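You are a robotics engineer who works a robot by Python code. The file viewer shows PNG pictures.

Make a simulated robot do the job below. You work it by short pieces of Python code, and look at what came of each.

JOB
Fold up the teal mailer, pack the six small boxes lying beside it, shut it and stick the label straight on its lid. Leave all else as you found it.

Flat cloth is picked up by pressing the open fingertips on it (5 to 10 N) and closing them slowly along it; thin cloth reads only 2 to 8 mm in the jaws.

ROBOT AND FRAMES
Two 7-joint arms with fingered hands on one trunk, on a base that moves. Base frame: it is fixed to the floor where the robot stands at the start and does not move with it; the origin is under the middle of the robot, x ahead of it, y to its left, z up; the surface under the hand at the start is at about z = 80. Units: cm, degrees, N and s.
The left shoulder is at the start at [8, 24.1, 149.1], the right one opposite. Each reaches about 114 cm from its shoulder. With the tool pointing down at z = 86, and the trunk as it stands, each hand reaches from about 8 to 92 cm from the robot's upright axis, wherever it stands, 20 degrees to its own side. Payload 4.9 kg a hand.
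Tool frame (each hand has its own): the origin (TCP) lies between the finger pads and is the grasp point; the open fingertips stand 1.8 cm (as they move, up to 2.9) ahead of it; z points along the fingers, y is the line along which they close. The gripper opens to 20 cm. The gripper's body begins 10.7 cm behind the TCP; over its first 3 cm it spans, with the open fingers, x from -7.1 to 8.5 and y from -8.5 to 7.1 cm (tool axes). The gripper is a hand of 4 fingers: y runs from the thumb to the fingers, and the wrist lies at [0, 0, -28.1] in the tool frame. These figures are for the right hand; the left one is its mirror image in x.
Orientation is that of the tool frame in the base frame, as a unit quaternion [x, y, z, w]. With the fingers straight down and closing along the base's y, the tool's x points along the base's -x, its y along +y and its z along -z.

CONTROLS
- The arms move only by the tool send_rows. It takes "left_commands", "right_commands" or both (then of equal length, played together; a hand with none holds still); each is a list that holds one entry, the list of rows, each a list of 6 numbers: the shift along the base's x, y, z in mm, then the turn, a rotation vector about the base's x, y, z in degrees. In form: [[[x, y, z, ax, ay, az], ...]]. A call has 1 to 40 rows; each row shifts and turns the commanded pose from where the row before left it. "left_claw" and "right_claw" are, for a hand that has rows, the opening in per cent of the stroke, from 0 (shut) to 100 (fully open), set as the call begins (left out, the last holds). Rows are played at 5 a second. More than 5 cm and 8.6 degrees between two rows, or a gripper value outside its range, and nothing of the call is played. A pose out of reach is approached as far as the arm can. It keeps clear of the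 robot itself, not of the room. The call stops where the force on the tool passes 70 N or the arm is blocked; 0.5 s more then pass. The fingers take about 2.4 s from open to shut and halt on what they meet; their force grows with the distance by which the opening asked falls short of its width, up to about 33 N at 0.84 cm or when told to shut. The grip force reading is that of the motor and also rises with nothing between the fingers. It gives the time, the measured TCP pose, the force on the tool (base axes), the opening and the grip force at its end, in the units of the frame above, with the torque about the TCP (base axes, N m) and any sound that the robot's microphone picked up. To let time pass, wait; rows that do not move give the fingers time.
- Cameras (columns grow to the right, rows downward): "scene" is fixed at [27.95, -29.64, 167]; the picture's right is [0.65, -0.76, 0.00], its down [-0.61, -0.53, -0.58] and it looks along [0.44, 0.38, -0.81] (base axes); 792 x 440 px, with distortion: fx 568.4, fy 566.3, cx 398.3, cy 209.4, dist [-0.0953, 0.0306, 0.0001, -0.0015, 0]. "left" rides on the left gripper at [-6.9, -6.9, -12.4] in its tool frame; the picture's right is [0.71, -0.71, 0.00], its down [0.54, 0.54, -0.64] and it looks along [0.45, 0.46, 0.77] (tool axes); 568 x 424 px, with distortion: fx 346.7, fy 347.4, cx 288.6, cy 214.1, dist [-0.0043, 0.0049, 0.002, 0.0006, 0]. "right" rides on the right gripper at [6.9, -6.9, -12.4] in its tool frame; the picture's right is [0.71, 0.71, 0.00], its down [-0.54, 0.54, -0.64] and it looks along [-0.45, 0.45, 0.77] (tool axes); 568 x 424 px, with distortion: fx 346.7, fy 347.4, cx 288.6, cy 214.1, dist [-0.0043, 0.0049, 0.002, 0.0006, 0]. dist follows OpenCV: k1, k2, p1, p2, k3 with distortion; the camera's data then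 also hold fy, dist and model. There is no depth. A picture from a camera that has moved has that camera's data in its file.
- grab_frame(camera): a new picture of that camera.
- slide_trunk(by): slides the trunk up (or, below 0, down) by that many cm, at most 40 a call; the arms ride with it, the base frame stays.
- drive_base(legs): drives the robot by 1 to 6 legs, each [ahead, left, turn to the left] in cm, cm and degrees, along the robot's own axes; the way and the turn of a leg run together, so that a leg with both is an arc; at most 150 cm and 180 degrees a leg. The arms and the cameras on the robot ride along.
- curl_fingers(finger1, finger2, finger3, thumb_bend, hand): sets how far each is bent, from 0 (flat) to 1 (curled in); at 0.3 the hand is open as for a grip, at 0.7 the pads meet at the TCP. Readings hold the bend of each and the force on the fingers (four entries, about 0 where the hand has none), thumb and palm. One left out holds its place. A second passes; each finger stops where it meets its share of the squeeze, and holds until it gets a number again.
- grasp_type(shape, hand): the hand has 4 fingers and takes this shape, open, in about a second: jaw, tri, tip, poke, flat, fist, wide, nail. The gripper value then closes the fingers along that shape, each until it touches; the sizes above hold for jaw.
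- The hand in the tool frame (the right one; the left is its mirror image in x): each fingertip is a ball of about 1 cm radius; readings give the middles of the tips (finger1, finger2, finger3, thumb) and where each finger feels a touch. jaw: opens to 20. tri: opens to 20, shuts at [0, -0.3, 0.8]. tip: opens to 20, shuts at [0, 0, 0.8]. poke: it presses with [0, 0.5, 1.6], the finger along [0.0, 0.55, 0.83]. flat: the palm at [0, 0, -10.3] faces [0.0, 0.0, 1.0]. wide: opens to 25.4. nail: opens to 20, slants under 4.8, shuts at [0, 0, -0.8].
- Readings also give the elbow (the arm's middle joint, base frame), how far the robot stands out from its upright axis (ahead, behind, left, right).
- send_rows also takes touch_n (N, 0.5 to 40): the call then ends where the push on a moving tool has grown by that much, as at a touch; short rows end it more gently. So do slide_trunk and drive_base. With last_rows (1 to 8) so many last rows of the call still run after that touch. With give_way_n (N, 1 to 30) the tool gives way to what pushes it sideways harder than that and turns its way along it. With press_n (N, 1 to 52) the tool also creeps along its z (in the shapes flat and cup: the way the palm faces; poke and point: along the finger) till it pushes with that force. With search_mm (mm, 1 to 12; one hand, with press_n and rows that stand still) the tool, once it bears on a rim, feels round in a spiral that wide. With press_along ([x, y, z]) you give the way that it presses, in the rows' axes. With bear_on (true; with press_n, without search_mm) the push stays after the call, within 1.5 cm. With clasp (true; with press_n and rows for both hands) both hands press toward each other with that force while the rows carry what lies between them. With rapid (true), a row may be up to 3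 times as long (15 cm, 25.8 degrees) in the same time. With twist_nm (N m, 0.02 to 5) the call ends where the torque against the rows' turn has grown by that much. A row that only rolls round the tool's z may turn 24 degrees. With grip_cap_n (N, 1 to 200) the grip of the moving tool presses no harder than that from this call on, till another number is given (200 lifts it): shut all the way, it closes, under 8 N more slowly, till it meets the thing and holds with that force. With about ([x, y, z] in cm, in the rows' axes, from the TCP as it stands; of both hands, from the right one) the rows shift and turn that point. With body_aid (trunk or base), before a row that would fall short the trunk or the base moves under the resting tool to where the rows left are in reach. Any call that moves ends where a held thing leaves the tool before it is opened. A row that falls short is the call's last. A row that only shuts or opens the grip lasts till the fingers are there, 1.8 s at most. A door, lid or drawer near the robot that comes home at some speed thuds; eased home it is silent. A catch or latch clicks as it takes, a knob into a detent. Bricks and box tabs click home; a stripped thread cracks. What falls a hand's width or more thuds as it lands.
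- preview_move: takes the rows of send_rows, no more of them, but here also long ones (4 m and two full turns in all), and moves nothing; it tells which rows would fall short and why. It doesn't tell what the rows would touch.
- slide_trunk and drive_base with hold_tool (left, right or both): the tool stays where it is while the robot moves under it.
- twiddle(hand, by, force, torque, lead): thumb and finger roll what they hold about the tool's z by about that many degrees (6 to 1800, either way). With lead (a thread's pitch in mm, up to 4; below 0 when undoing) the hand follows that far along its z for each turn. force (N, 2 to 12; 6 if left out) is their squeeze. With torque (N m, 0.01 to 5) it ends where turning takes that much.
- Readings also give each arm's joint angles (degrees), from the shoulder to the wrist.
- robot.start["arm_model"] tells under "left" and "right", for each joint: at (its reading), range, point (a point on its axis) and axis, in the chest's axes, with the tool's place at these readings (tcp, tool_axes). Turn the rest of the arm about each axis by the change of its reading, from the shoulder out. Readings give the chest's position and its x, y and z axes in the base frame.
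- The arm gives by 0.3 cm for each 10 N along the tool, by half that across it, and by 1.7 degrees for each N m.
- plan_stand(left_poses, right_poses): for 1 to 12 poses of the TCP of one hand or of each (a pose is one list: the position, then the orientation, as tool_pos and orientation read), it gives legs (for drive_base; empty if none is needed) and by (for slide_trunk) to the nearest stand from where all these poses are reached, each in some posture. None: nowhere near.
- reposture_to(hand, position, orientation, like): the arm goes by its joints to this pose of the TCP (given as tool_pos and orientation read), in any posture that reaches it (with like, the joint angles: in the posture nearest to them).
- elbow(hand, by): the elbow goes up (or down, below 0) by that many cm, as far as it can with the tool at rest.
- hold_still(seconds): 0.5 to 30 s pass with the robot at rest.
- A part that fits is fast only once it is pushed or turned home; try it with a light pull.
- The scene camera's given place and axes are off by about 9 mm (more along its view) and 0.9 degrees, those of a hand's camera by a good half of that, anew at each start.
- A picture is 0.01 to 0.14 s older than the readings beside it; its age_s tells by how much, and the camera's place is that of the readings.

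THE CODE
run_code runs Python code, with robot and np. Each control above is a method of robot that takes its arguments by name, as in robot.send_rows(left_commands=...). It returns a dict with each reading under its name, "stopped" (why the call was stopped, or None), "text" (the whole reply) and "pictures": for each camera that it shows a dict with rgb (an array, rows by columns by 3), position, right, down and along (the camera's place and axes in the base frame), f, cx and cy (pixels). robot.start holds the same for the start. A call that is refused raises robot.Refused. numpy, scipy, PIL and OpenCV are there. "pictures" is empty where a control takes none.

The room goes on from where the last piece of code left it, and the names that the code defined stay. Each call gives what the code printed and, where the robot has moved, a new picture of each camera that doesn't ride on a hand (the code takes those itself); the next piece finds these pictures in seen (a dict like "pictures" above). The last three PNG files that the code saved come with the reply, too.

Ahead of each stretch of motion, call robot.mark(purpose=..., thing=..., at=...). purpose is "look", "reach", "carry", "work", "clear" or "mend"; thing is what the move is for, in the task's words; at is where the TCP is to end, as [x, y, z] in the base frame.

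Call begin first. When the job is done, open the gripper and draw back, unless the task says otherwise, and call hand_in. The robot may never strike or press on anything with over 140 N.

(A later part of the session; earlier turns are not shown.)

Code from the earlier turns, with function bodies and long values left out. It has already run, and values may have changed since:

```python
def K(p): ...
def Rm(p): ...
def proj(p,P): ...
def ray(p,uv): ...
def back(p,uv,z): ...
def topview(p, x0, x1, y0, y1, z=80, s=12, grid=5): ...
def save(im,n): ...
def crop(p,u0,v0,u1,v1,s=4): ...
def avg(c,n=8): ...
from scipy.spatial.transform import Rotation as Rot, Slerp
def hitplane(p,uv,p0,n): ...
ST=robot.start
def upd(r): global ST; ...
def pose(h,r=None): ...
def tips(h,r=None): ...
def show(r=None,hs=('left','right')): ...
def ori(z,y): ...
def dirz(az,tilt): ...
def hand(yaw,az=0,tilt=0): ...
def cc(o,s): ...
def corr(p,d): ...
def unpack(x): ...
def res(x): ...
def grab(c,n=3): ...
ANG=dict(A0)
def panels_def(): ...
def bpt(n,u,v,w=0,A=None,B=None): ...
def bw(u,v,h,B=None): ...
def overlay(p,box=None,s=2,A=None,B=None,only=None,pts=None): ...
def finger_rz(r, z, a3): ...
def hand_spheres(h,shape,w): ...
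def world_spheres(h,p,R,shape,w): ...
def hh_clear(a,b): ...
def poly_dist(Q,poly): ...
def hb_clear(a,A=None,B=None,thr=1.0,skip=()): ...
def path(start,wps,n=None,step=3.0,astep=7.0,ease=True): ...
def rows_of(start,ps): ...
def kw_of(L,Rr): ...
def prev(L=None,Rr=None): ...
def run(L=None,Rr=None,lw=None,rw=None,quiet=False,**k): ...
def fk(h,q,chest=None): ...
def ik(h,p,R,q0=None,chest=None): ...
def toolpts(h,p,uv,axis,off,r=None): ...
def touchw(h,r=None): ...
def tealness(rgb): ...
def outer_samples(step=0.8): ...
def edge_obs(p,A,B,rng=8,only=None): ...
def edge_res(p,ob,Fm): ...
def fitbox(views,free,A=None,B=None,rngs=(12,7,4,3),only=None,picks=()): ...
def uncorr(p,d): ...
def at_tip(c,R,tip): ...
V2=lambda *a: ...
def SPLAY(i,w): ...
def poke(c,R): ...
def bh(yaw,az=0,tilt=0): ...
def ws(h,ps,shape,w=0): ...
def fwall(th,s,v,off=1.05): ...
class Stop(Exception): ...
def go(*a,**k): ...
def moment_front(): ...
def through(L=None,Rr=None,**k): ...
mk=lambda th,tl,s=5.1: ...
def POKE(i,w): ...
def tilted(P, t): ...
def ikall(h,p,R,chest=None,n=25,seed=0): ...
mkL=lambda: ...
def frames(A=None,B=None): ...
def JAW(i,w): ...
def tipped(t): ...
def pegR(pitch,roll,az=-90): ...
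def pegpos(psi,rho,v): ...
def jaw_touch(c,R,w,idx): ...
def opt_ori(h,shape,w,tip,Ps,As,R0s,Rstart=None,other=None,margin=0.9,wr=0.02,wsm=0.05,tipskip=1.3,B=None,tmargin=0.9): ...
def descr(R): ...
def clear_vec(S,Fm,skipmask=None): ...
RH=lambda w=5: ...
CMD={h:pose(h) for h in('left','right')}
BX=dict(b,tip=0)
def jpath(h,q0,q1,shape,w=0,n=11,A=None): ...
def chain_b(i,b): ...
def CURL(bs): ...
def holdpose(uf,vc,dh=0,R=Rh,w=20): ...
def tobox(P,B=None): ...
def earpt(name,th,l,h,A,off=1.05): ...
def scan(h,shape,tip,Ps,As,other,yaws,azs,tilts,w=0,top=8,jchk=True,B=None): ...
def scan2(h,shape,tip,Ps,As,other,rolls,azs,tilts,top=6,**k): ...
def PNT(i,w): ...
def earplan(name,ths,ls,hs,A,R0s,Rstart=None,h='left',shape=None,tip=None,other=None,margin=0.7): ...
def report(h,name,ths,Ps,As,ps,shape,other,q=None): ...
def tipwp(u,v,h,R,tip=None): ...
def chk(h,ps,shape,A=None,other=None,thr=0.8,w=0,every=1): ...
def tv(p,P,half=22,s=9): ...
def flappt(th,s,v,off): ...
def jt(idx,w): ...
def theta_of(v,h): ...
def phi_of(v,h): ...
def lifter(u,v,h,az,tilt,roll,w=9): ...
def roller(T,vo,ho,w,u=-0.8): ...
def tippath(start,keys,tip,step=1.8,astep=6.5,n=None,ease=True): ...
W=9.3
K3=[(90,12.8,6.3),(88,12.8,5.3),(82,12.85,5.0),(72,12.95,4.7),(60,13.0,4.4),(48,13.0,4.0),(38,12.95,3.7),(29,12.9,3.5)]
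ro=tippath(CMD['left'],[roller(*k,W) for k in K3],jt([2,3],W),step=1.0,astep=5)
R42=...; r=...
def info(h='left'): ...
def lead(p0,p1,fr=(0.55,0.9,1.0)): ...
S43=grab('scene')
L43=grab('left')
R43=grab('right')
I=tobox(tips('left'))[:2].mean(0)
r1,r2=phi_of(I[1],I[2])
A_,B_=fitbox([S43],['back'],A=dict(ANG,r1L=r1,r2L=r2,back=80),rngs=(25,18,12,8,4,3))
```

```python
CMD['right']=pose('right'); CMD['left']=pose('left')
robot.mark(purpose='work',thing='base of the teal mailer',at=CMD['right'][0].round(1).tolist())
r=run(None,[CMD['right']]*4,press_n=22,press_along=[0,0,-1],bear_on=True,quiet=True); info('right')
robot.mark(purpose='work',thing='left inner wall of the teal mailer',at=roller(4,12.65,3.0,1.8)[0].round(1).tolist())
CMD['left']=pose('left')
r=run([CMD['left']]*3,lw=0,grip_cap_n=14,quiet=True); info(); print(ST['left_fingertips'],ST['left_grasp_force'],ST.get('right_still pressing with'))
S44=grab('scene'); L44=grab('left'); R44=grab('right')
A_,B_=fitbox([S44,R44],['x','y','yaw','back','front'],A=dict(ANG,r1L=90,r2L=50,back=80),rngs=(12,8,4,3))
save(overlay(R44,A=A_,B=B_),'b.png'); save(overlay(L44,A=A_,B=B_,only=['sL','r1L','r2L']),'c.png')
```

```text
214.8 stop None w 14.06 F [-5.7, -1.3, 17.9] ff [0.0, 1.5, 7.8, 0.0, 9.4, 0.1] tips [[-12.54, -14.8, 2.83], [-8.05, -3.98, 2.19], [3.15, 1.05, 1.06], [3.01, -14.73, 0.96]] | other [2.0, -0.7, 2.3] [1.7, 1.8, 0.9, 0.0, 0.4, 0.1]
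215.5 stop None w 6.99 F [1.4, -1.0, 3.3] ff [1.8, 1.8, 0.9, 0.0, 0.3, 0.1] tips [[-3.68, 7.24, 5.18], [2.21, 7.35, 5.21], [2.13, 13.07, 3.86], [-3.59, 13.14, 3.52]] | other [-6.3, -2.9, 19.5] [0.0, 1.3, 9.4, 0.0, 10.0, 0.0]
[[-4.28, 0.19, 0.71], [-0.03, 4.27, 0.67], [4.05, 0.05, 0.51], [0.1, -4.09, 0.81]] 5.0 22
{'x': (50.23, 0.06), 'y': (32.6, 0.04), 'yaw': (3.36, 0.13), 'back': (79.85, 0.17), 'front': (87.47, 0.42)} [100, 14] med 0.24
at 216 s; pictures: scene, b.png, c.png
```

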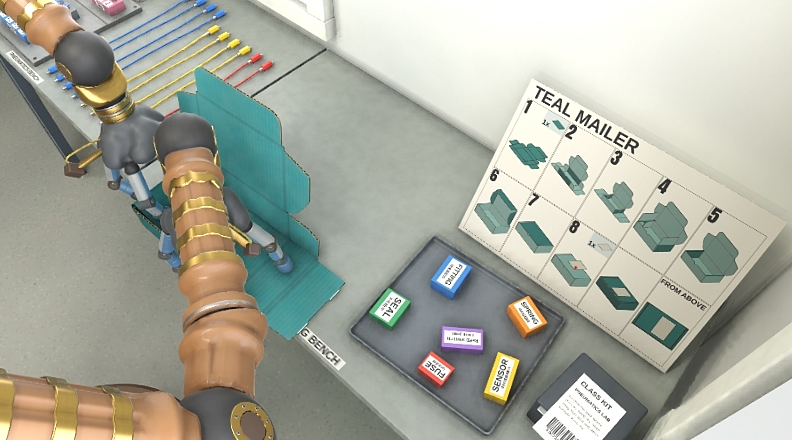

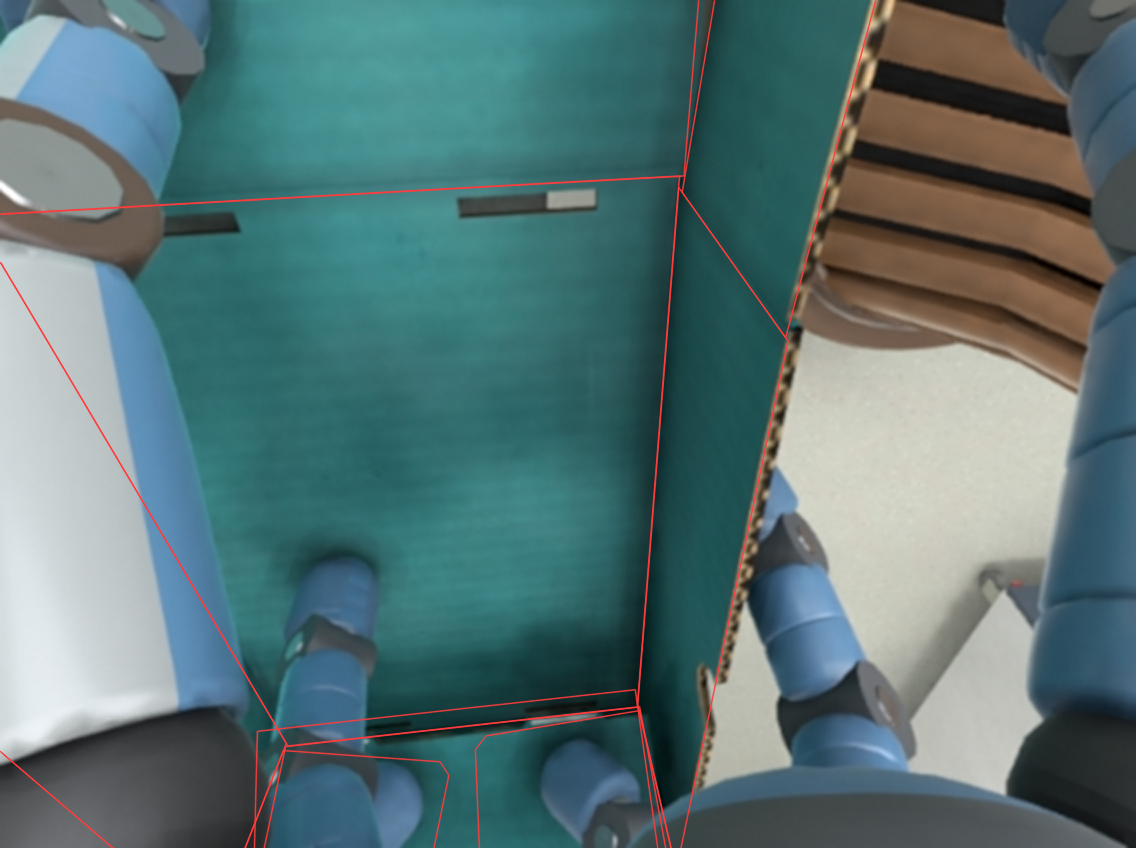

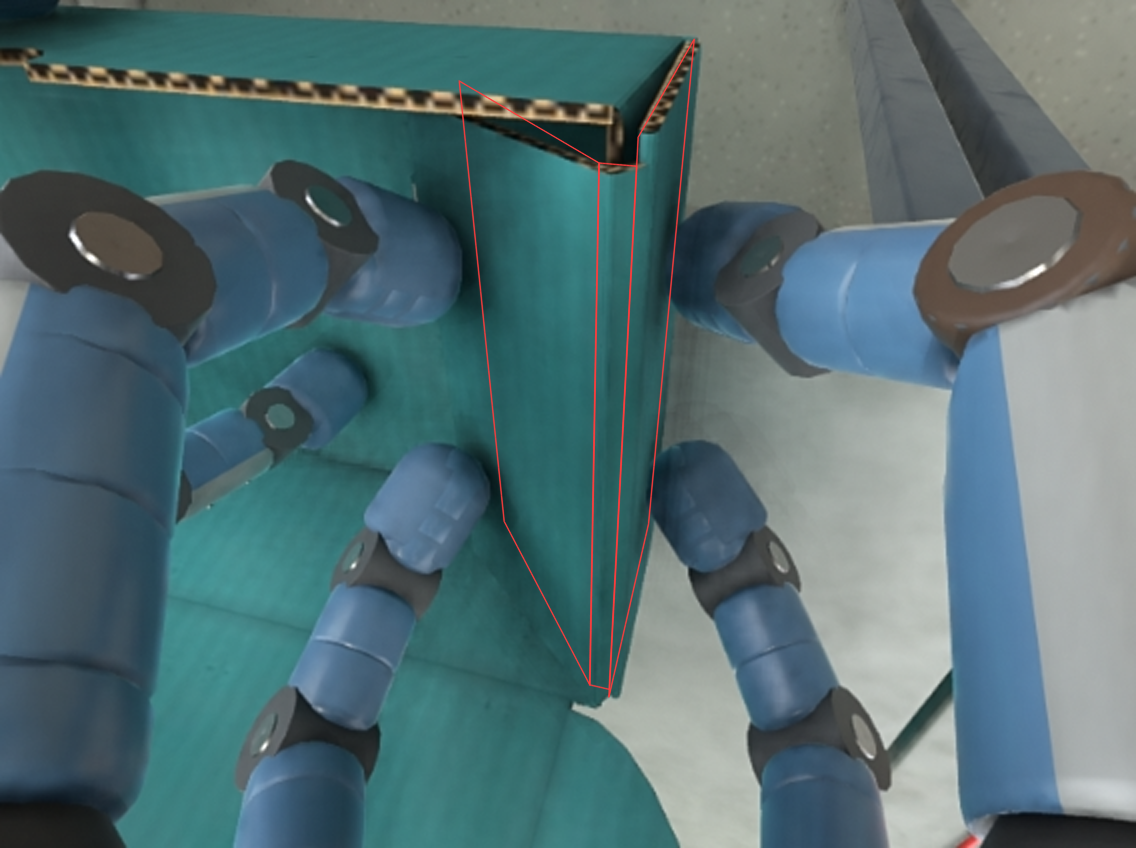

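```python
BX.update(x=50.12,y=32.52,yaw=3.1); ANG.update(back=79.5,front=88.5)
r=upd(robot.curl_fingers(hand='left',finger1=0.68,finger2=0.68)); info(); print(ST['left_fingertips'],ST['left_bend'],ST['left_grasp_force'])
S45=grab('scene'); L45=grab('left'); R45=grab('right')
save(overlay(R45,only=['base']),'b.png'); save(overlay(L45,only=['sL']),'c.png')
```

```text
216.4 stop None w 4.44 F [1.3, -1.1, 4.3] ff [3.2, 1.8, 1.0, 0.0, 0.4, 0.1] tips [[-3.7, 7.16, 5.14], [1.9, 7.3, 5.09], [1.9, 12.88, 3.81], [-3.85, 12.99, 3.56]] | other [-6.7, -1.2, 19.6] [0.0, 1.4, 9.0, 0.0, 10.5, 0.1]
[[-4.04, 0.3, 0.79], [0.04, 4.14, 0.8], [4.07, 0.08, 0.6], [0.1, -4.09, 0.81]] [0.57, 0.57, 0.58, 0.57] 3.2
at 216 s; pictures: scene, b.png, c.png
```

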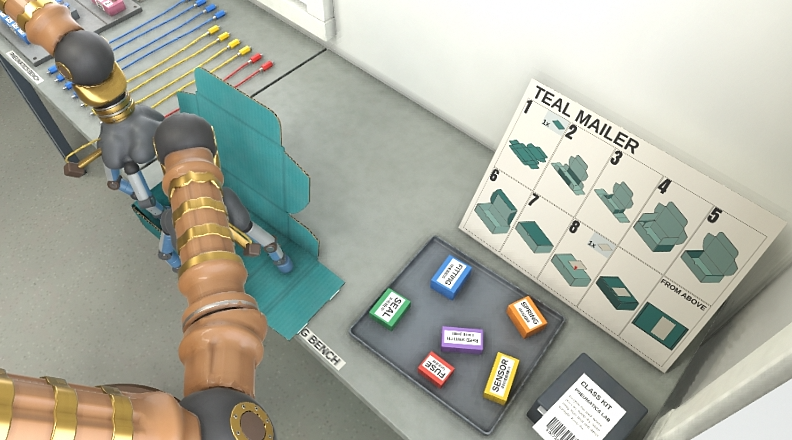

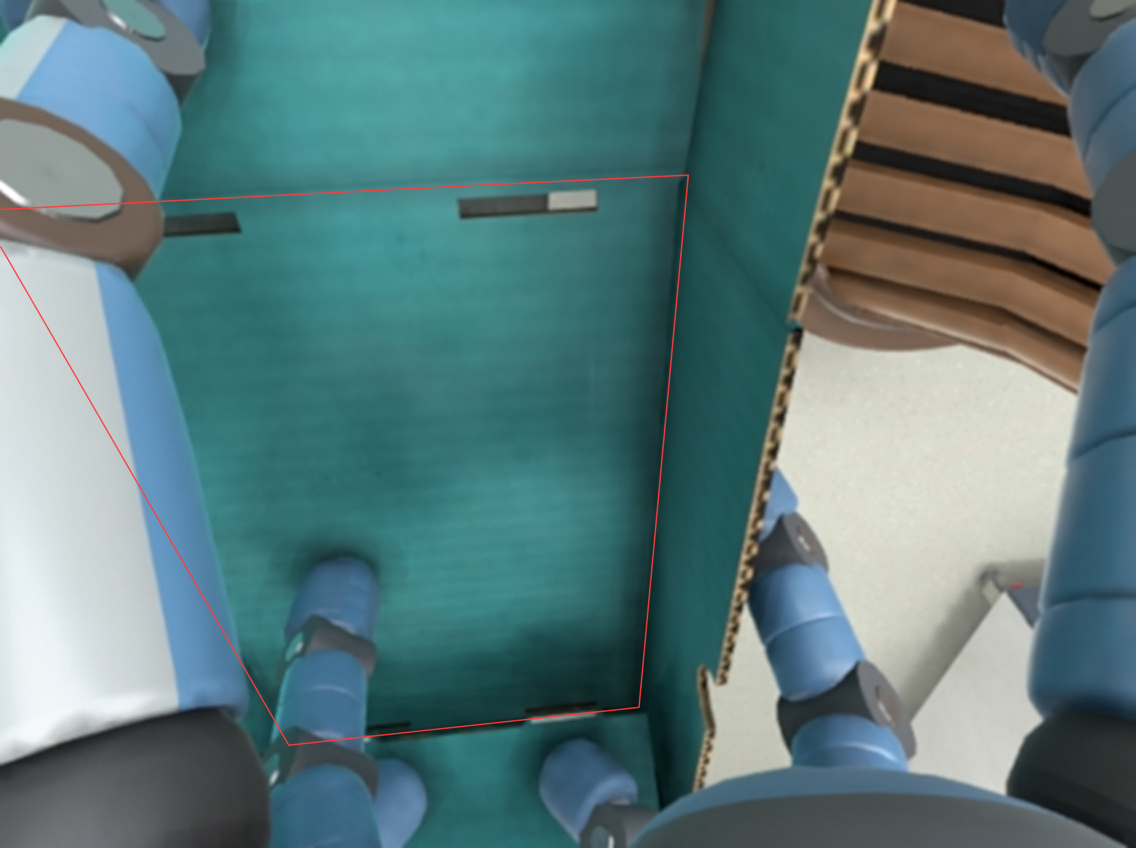

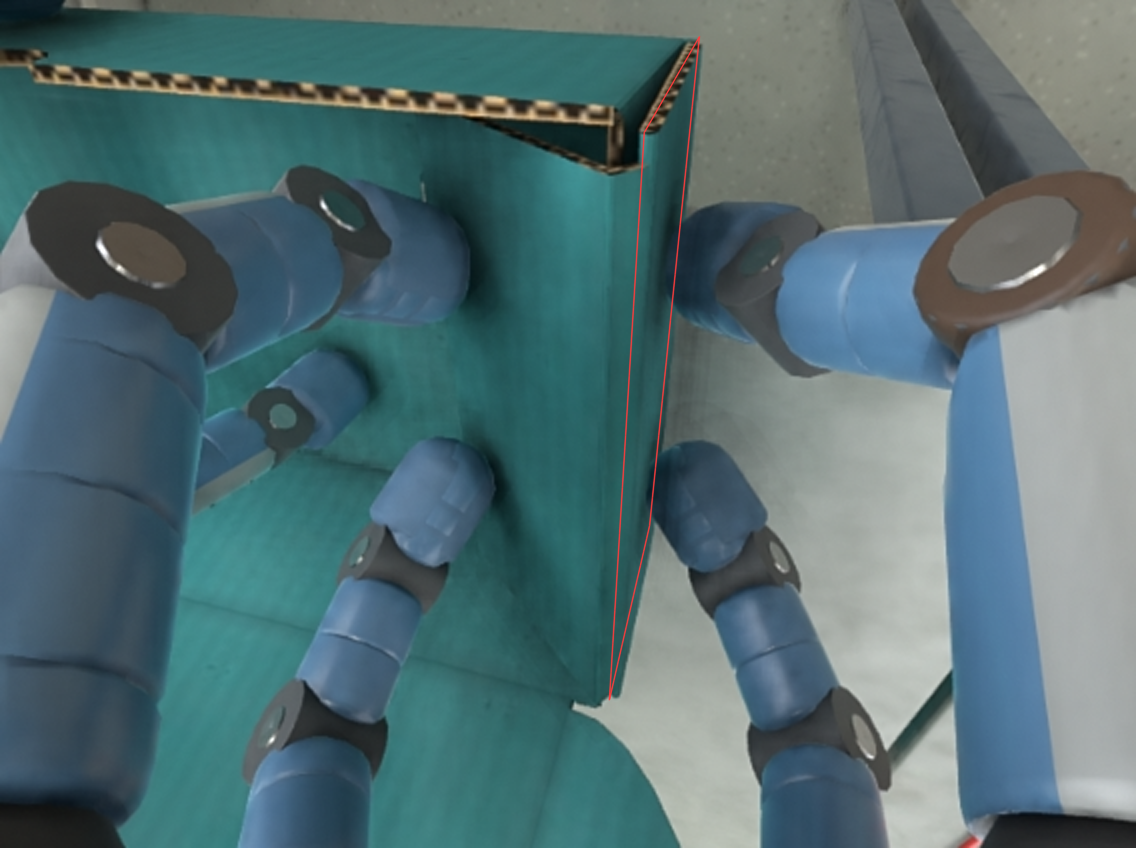

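```python
p,R=pose('left'); O=np.array(ST['left_fingertips'])[2:].mean(0); Ob=tobox(p+R.apply(O)); print(Ob,descr(R))
tg=at_tip(bw(-0.9,12.85,3.3),bh(-45,-90,3),O)
CMD['left']=(p,R)
r=run(tippath((p,R),[tg],O,n=5),grip_cap_n=200,quiet=True); info(); print(ST['left_fingertips'],ST['left_bend'],ST['left_grasp_force'])
S46=grab('scene'); L46=grab('left'); R46=grab('right')
save(overlay(R46,only=['base']),'b.png'); save(overlay(L46,only=['sL']),'c.png')
```

```text
[-0.97 12.93  3.68] yaw -42 az -87 tilt 15
217.7 stop None w 4.65 F [-1.3, -1.6, 19.0] ff [8.7, 8.2, 2.6, 0.0, 3.7, 0.0] tips [[-3.65, 6.65, 4.23], [1.84, 6.69, 4.15], [1.85, 12.85, 3.96], [-3.82, 12.81, 3.89]] | other [-4.9, -0.3, 19.1] [0.0, 1.3, 8.9, 0.0, 10.7, 0.0]
[[-4.22, 0.27, 0.72], [-0.3, 4.11, 0.8], [4.05, -0.25, 0.6], [0.01, -4.22, 0.67]] [0.57, 0.58, 0.58, 0.56] 12.0
at 218 s; pictures: scene, b.png, c.png
```

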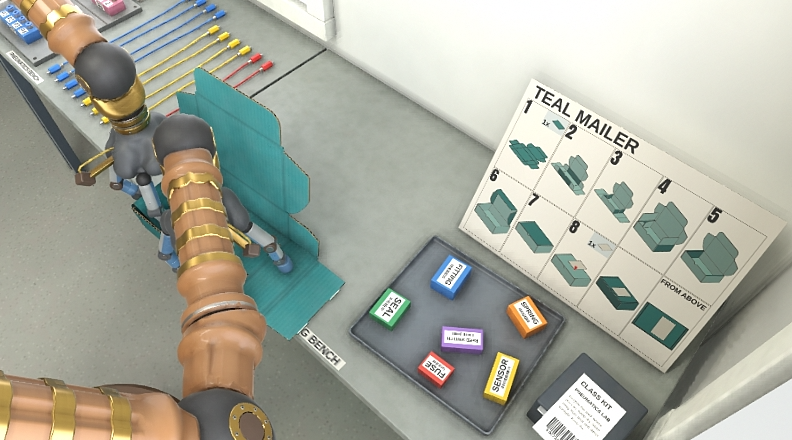

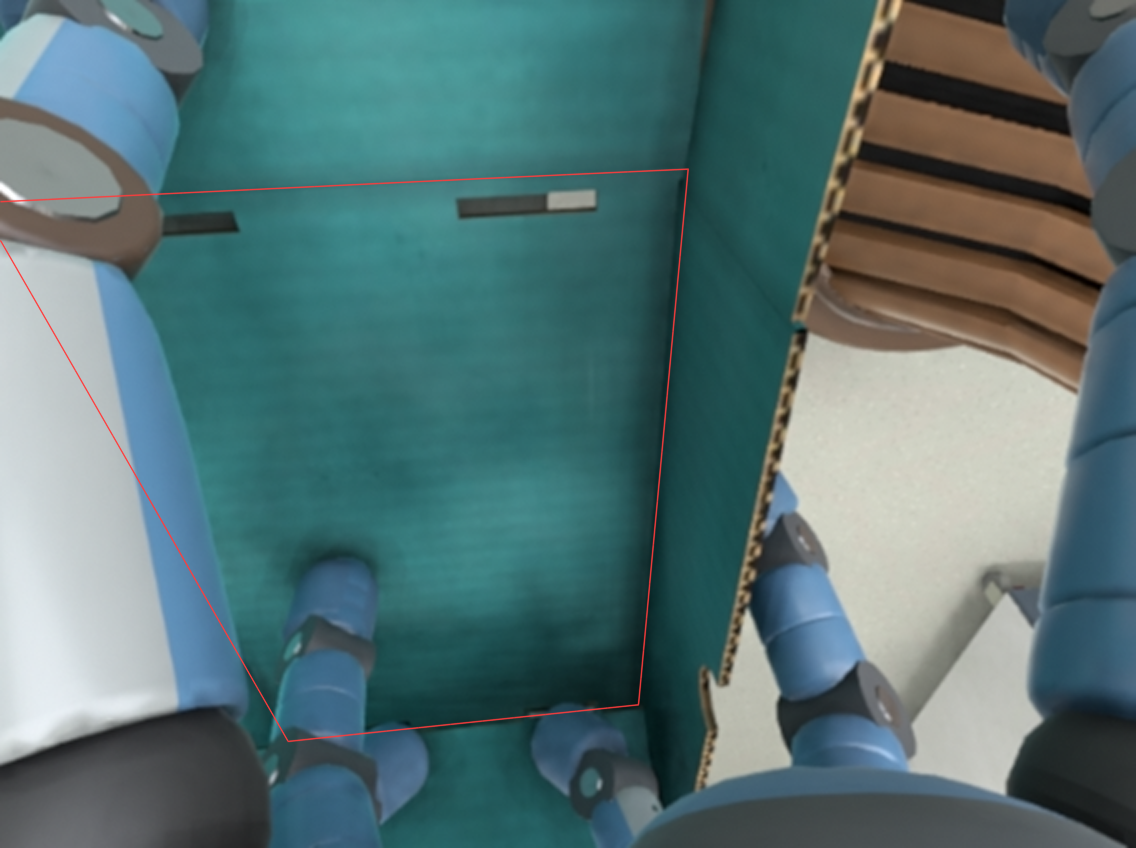

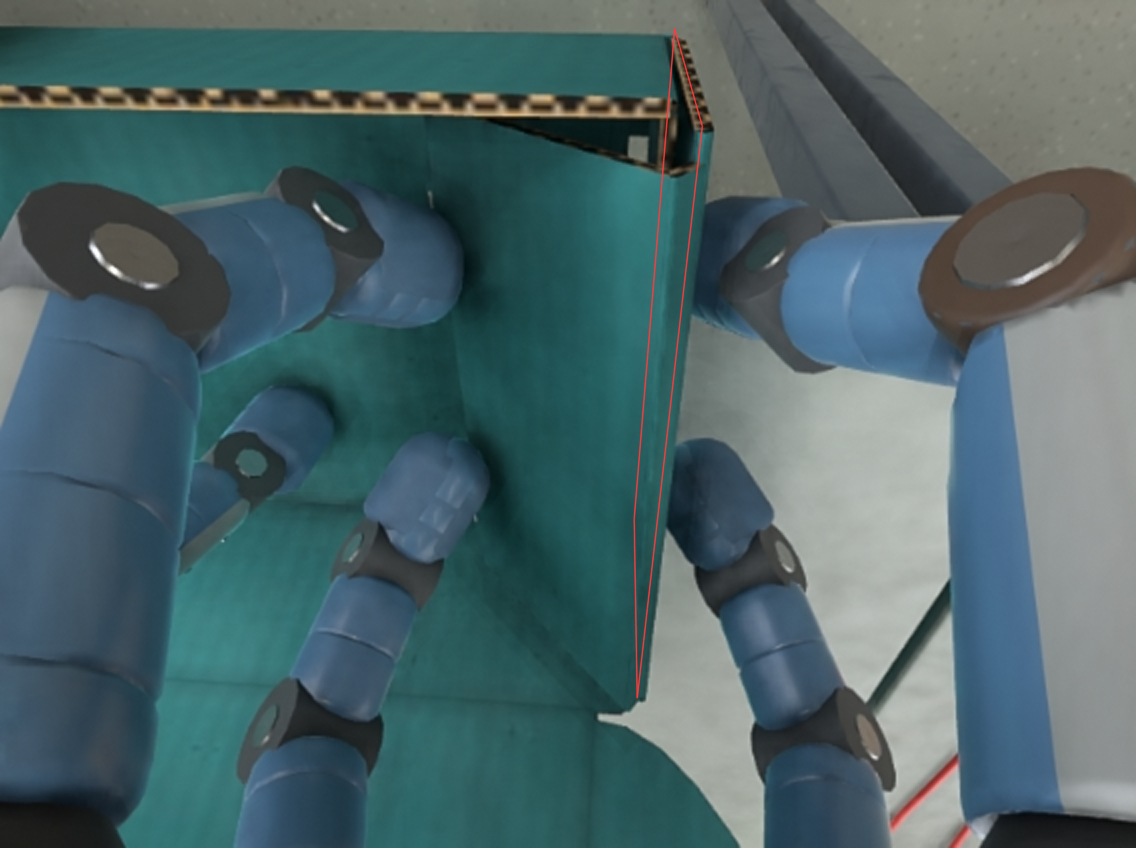

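```python
A_,B_=fitbox([S46],['back','lid'],A=dict(ANG,r1L=90,r2L=42,back=80),rngs=(12,8,4,3))
def enh(im,g=0.6): 
    x=im.astype(float)/255; lo,hi=np.percentile(x,1),np.percentile(x,99.5); return (np.clip((x-lo)/(hi-lo),0,1)**g*255).astype(np.uint8)
L46=grab('left',12); R46=grab('right',12); S46=grab('scene',12)
save(enh(crop(L46,200,230,400,400,6)),'a.png'); save(enh(crop(L46,230,0,380,120,8)),'b.png'); save(enh(crop(R42,160,330,360,424,6)),'c.png')
print(touchw('left'),ST['left_wrist_torque'])
```

```text
{'back': (79.23, 0.59), 'lid': (1.7, 0.81)} [101] med 0.35
[[45.77, 39.41, 83.01], [51.9, 39.76, 83.13], [51.43, 44.72, 84.04], [45.66, 44.43, 83.92]] [-0.46, 0.07, -0.03]
at 218 s; pictures: a.png, b.png, c.png
```

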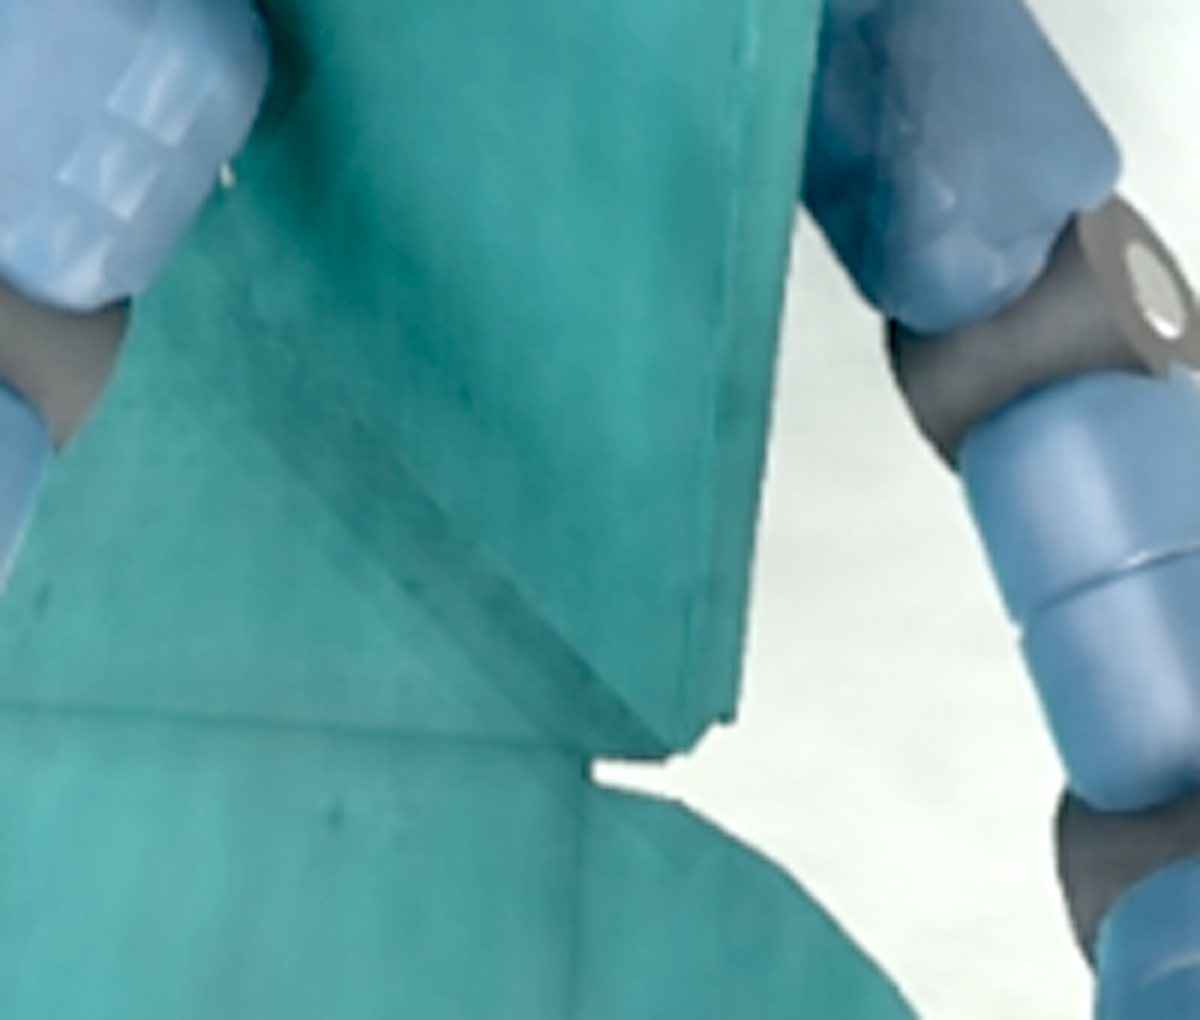

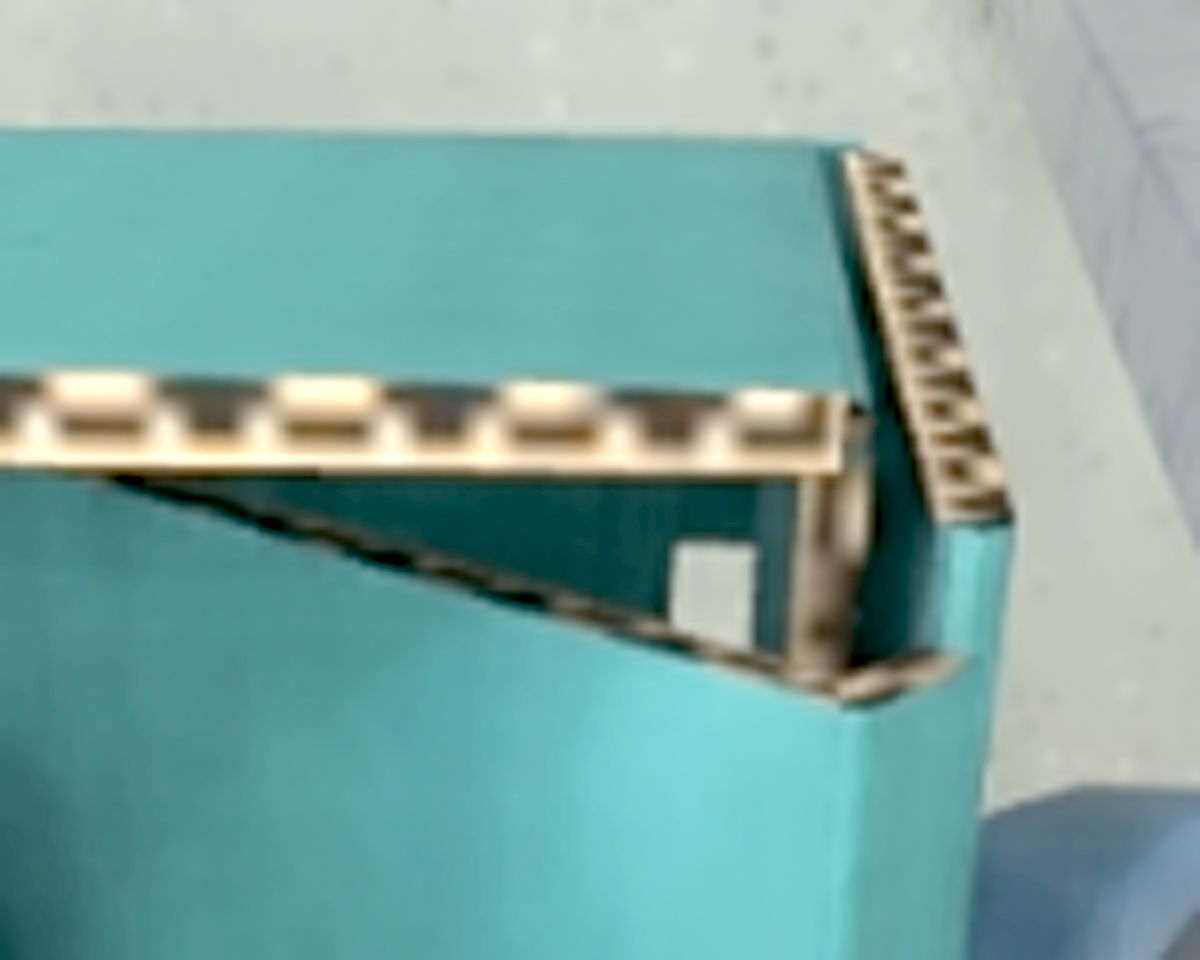

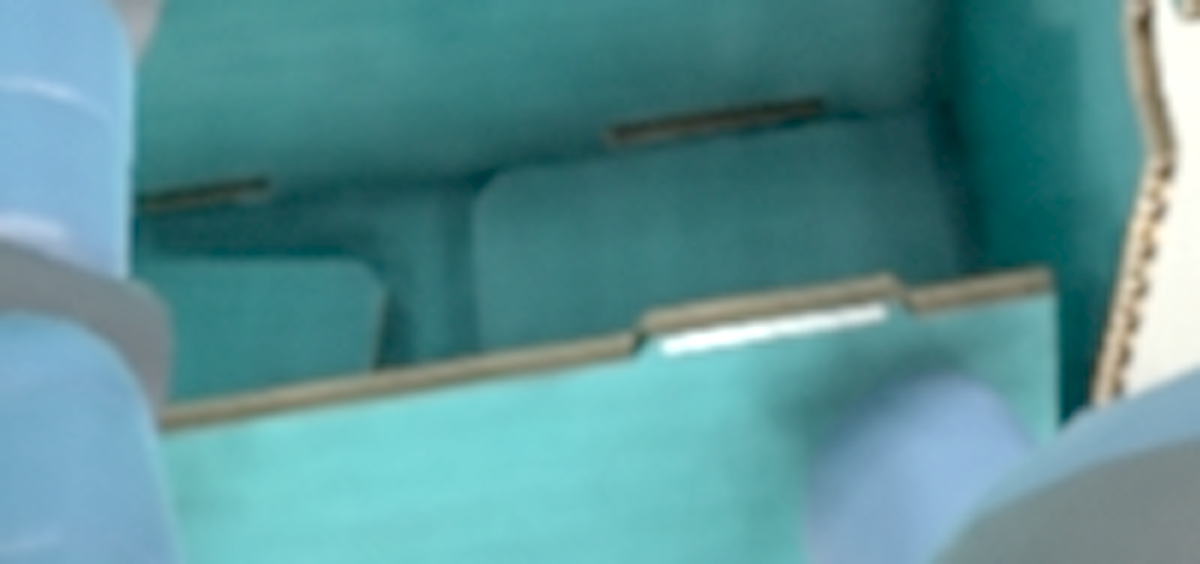

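```python
ANG.update(back=79.5,front=79,sL=87,r1L=45,r2L=87,eBL=90,eFL=90,lid=1,eFR=-5)
LS=ws('left',pose('left'),JAW,6.3)[0]
def sq(u,v,h,T,yaw=0,az=90): return at_tip(bw(u,v,h),bh(yaw+az-90,az,T),np.array([0,0,.8]))
for yaw,T,shO,shC in((90,58,[.3,.54,.3,.7],[.4,.54,.4,.7]),(0,62,[.3,.3,.7,.3],[.3,.4,.7,.4]),(0,72,[.3,.3,.7,.3],[.3,.4,.7,.4])):
  for v,h in((-9.5,4.8),(-10.3,4.5)):
    s=sq(0,v,h,T,yaw); q,e=ik('right',*s)
    print(yaw,T,v,h,q.round(0),round(e,1),hh_clear(ws('right',s,CURL(shO)),(LS,['']*len(LS)))[:2])
    print('   open',hb_clear(ws('right',s,CURL(shO)),ANG,thr=0.7)); print('   shut',hb_clear(ws('right',s,CURL(shC)),dict(ANG,front=90,back=90),thr=0.7))
```

```text
90 58 -9.5 4.8 [ 81.  18. -90.  86.  76. -85. -91.] 0.0 (np.float64(10.32), 'f2.2')
   open {'dustR:f3.0': -0.21, 'dustR:f3.1': -0.11, 'eFR:f1.0': 0.69, 'eFR:f1.1': 0.32, 'eBR:f3.0': 0.66, 'eBR:f3.1': 0.43}
   shut {'front:f1.1': 0.67, 'front:f1.2': -0.03, 'back:f3.1': 0.67, 'back:f3.2': -0.03, 'dustR:f3.0': 0.63, 'eFR:f1.1': 0.51, 'eFR:f1.2': 0.54, 'eBR:f3.1': 0.63, 'eBR:f3.2': 0.54}
90 58 -10.3 4.5 [ 81.  18. -89.  86.  76. -85. -92.] 0.0 (np.float64(11.09), 'f2.2')
   open {'dustR:f3.0': 0.62, 'dustR:f3.1': 0.56, 'eFR:f1.0': 0.46, 'eFR:f1.1': 0.08, 'eBR:f3.0': 0.41, 'eBR:f3.1': 0.25}
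   shut {'front:f1.2': -0.03, 'back:f3.2': -0.03, 'eFR:f1.1': 0.4, 'eFR:f1.2': 0.32, 'eBR:f3.1': 0.59, 'eBR:f3.2': 0.32}
0 62 -9.5 4.8 [ 77.  11. -77.  83.  73. -92.  -6.] 0.0 (np.float64(7.58), 'f1.2')
   open {'dustR:f2.0': 0.19, 'dustR:f2.1': 0.21, 'eFR:f4.0': 0.34, 'eFR:f4.1': 0.08, 'eBR:f2.0': 0.31, 'eBR:f2.1': 0.22}
   shut {'front:f4.1': 0.34, 'front:f4.2': -0.03, 'back:f2.1': 0.68, 'back:f2.2': -0.03, 'eFR:f4.1': 0.24, 'eFR:f4.2': 0.33, 'eBR:f2.1': 0.6, 'eBR:f2.2': 0.52}
0 62 -10.3 4.5 [ 77.  12. -77.  82.  73. -92.  -6.] 0.0 (np.float64(8.44), 'f1.2')
   open {'eFR:f4.0': 0.1, 'eFR:f4.1': -0.14, 'eBR:f2.0': 0.07, 'eBR:f2.1': 0.08}
   shut {'front:f4.2': -0.03, 'back:f2.2': -0.03, 'eFR:f4.0': 0.62, 'eFR:f4.1': 0.17, 'eFR:f4.2': 0.16, 'eBR:f2.1': 0.58, 'eBR:f2.2': 0.32}
0 72 -9.5 4.8 [ 73.  15. -76.  74.  86. -90. -12.] 0.0 (np.float64(9.06), 'f1.2')
   open {'eFR:f4.0': -0.61, 'eFR:f4.1': -0.51, 'eBR:f2.0': -0.59, 'eBR:f2.1': -0.49}
   shut {'front:f4.1': 0.4, 'front:f4.2': -0.03, 'back:f2.2': -0.03, 'eFR:f4.0': 0.05, 'eFR:f4.1': 0.21, 'eFR:f4.2': 0.3, 'eBR:f2.0': 0.17, 'eBR:f2.1': 0.52, 'eBR:f2.2': 0.49}
0 72 -10.3 4.5 [ 73.  16. -76.  73.  87. -90. -13.] 0.0 (np.float64(9.91), 'f1.2')
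   open {'eFR:f4.0': -0.78, 'eFR:f4.1': -0.68, 'eBR:f2.0': -0.74, 'eBR:f2.1': -0.64, 'sR:f3.0': 0.4, 'sR:f3.1': 0.5, 'table:f3.0': 0.58, 'table:f3.1': 0.68}
   shut {'front:f4.2': -0.03, 'back:f2.2': -0.03, 'eFR:f4.0': 0.14, 'eFR:f4.1': 0.13, 'eFR:f4.2': 0.15, 'eBR:f2.0': 0.26, 'eBR:f2.1': 0.51, 'eBR:f2.2': 0.32, 'sR:f3.0': 0.4, 'sR:f3.1': 0.5, 'table:f3.0': 0.58, 'table:f3.1': 0.68}
at 218 s; pictures: none, as the robot has not moved
```

```python
Z8=np.array([0,0,.8]); SQ=sq(0,-9.6,4.7,64)
robot.mark(purpose='reach',thing='front and back wall of the teal mailer',at=SQ[0].round(1).tolist())
p0,R0_=pose('right'); CMD['right']=(p0,R0_)
through(None,[(p0+[0,0,d],R0_) for d in (1.2,3.2,5.6,7.6,8.6)]); CMD['right']=pose('right')
print(ST['left_wrist_force'],ST['left_finger forces'])
S47=grab('scene'); L47=grab('left'); R47=grab('right')
A_,B_=fitbox([S47,R47],['x','y','yaw','back','front','eFR'],A=dict(ANG,front=81),rngs=(22,14,8,4,3))
save(overlay(S47,(20,20,420,380),3,A=A_,B=B_),'a.png'); save(overlay(R47,A=A_,B=B_),'b.png'); save(overlay(L47,A=A_,B=B_,only=['front','sL']),'c.png')
```

```text
t 220.0 stopped: None
right pos [45.28 24.94 91.06] z [-0.1  -0.01 -0.99] y [-0.74  0.67  0.07] F [0.3, 0.1, -0.1] w 13.96 fingers ff [0.0, 0.1, 0.1, 0.0, 0.0, 0.0]
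   q [46.8, 43.4, -101.4, 112.3, 47.9, -101.6, -70.7] elb [28.65, -11.3, 116.18] tips [[37.93, 16.73, 91.14], [42.23, 27.64, 90.59], [52.62, 33.28, 89.47], [53.4, 17.57, 89.4]]
  + left_touch [[-3.94, -0.27, 2.02], [0.42, 3.89, 1.84], [3.56, 0.23, 0.71], [-0.54, -3.65, 0.77]]
  + right joints allow a turn about the tool's z of [260.0, -120.0]
[-0.7, 0.2, 0.6] [3.1, 1.5, 2.5, 0.0, 1.8, 0.1]
{'x': (50.94, 0.11), 'y': (32.81, 0.06), 'yaw': (3.28, 0.25), 'back': (81.17, 0.29), 'front': (77.5, 0.95), 'eFR': (-5.0, 100.0)} [88, 16] med 0.6
at 220 s; pictures: scene, a.png, b.png, c.png
```

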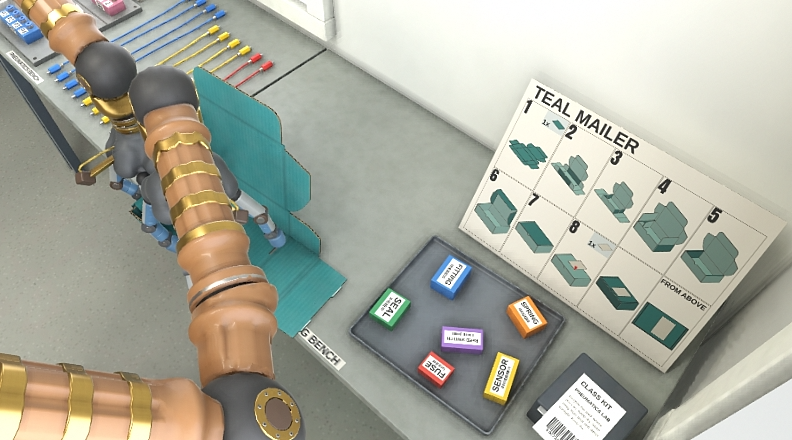

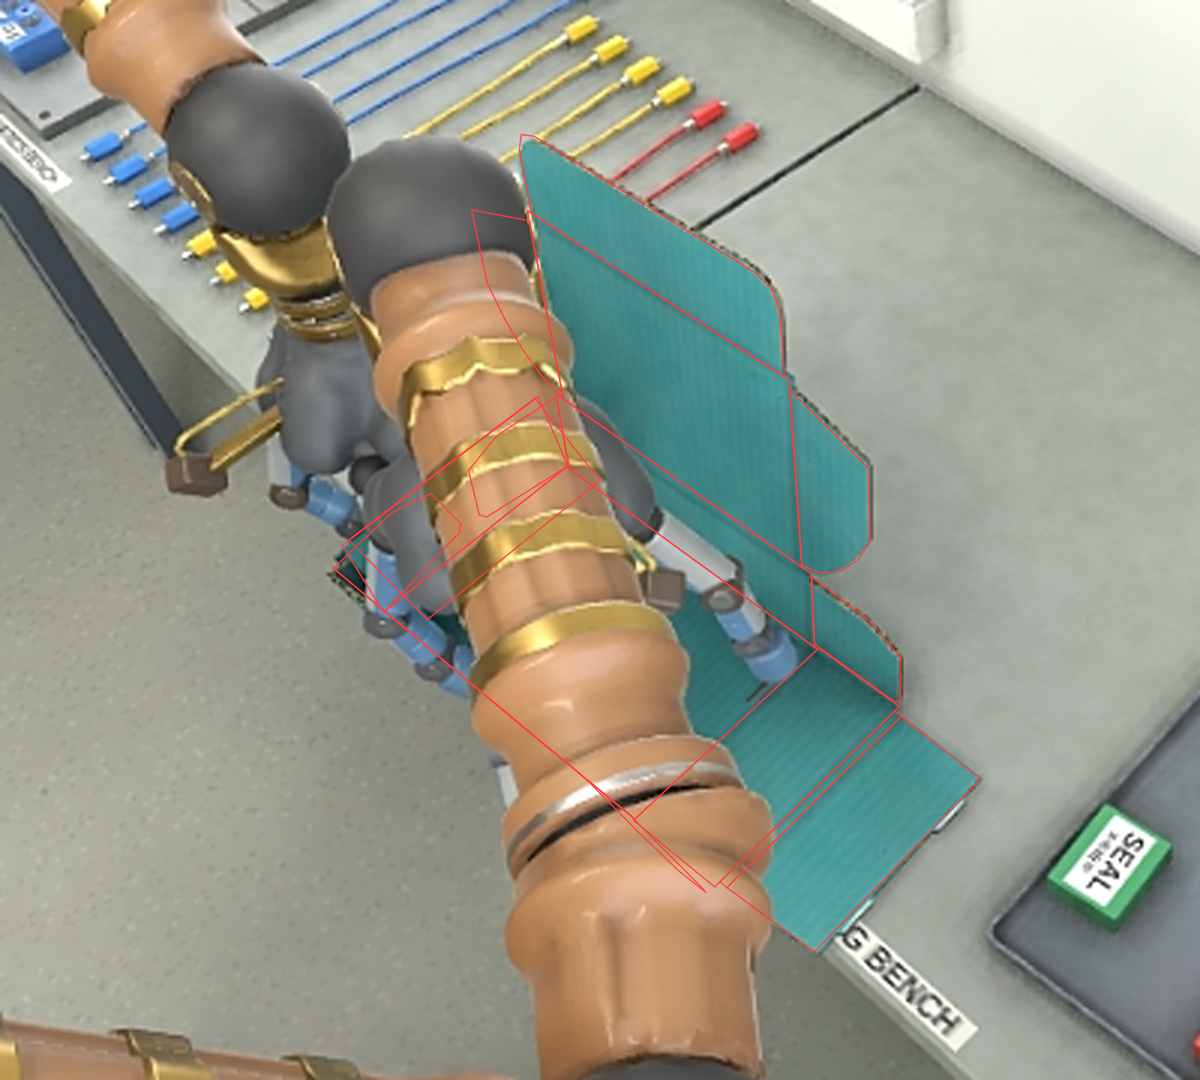

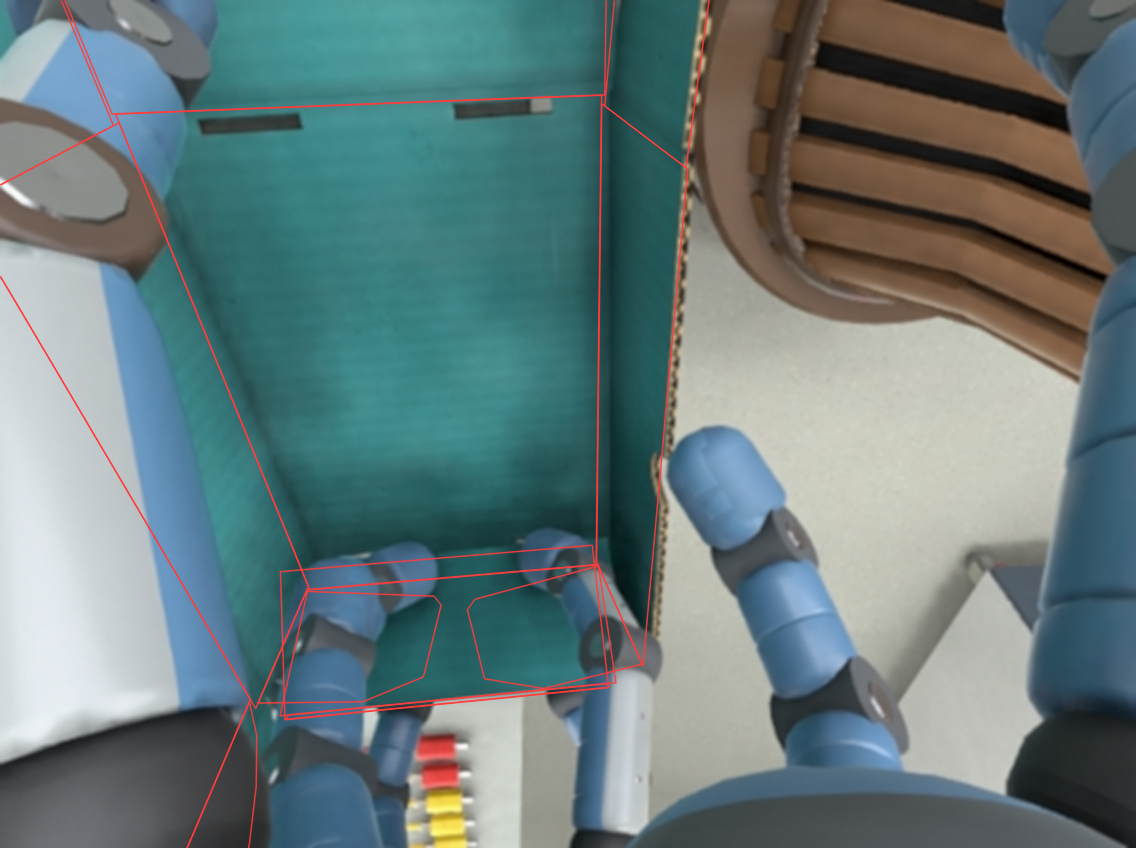

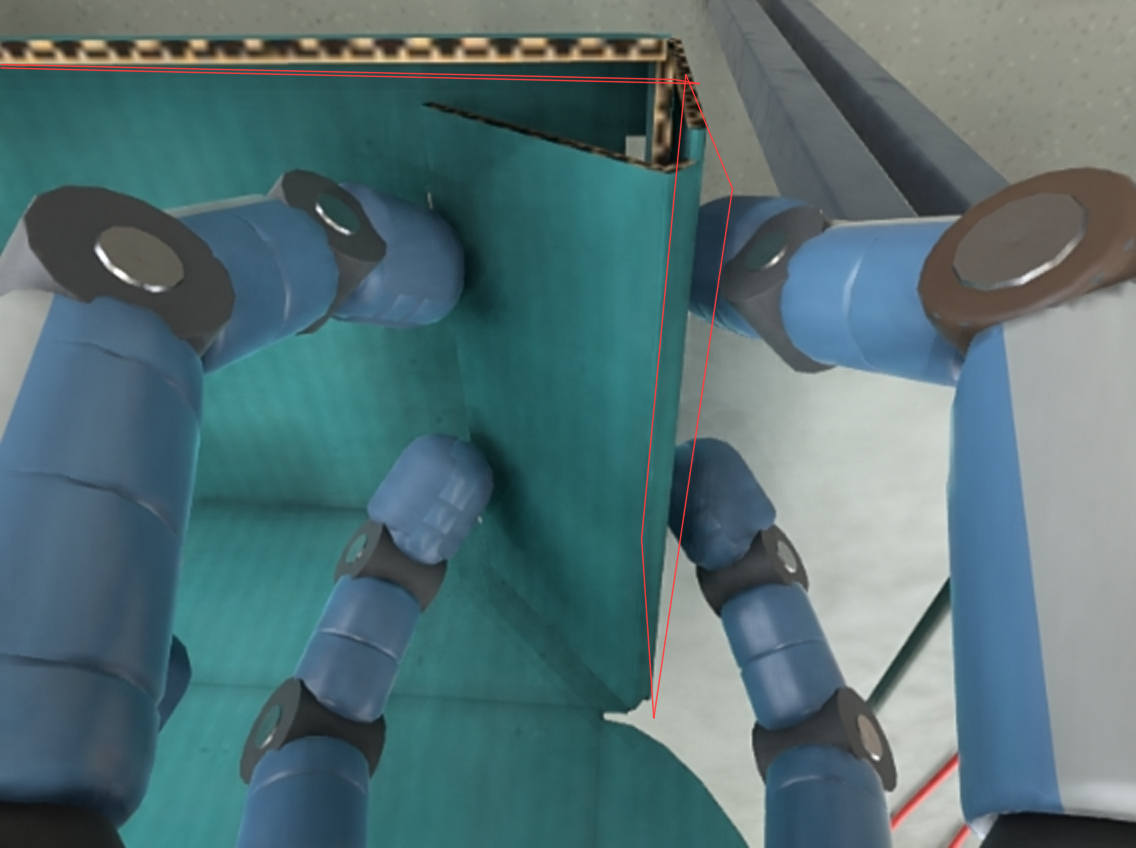

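```python
ANG.update(front=77,back=79.5)
upd(robot.curl_fingers(hand='right',finger2=0.3,finger3=0.7))
CMD['right']=pose('right'); CMD['left']=pose('left')
def sqw(u,v,h,T,yaw,az): return at_tip(bw(u,v,h),bh(yaw,az,T),Z8)
wp=[sqw(-6,-13,12.5,12,112,130),sqw(-6,-20,13.5,25,75,95),sqw(-4,-23.5,13,42,35,88),sqw(-1,-23,11.2,58,6,90),sq(0,-19.5,9.5,64),sq(0,-14.5,7.1,64),SQ]
trS=path(CMD['right'],wp,step=2.6,astep=8)
shO=CURL([.3,.3,.7,.3])
chk('right',trS,shO,ANG,LS,thr=0.8); print(len(trS))
pl,Rl=CMD['left']; Ls=[(pl+[0,0,-0.3*min(1,(k+1)/3)],Rl) for k in range(len(trS))]
r=prev(Ls,trS)
```

```text
25 [50.8 19.8 86.3] {'eFR:f4.1': 0.8} 10.04
26 [50.7 21.4 85.5] {'dustR:f2.1': 0.66, 'eFR:f4.0': 0.6, 'eFR:f4.1': 0.17, 'eBR:f2.0': 0.48, 'eBR:f2.1': 0.38} 8.64
27 [50.7 22.2 85.1] {'dustR:f2.0': 0.54, 'dustR:f2.1': 0.48, 'eFR:f4.0': 0.14, 'eFR:f4.1': -0.21, 'eBR:f2.0': 0.04, 'eBR:f2.1': 0.08} 7.98
28
every row is in reach
left fingertips at the last pose, as now bent (base frame): [[46.0, 38.9, 83.8], [51.6, 39.4, 83.8], [51.3, 45.5, 83.5], [45.5, 45.0, 83.6]]
right fingertips at the last pose, as now bent (base frame): [[50.4, 27.8, 94.7], [60.2, 23.6, 84.7], [50.7, 20.8, 78.4], [39.6, 22.5, 84.8]]
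at 221 s; pictures: scene
```

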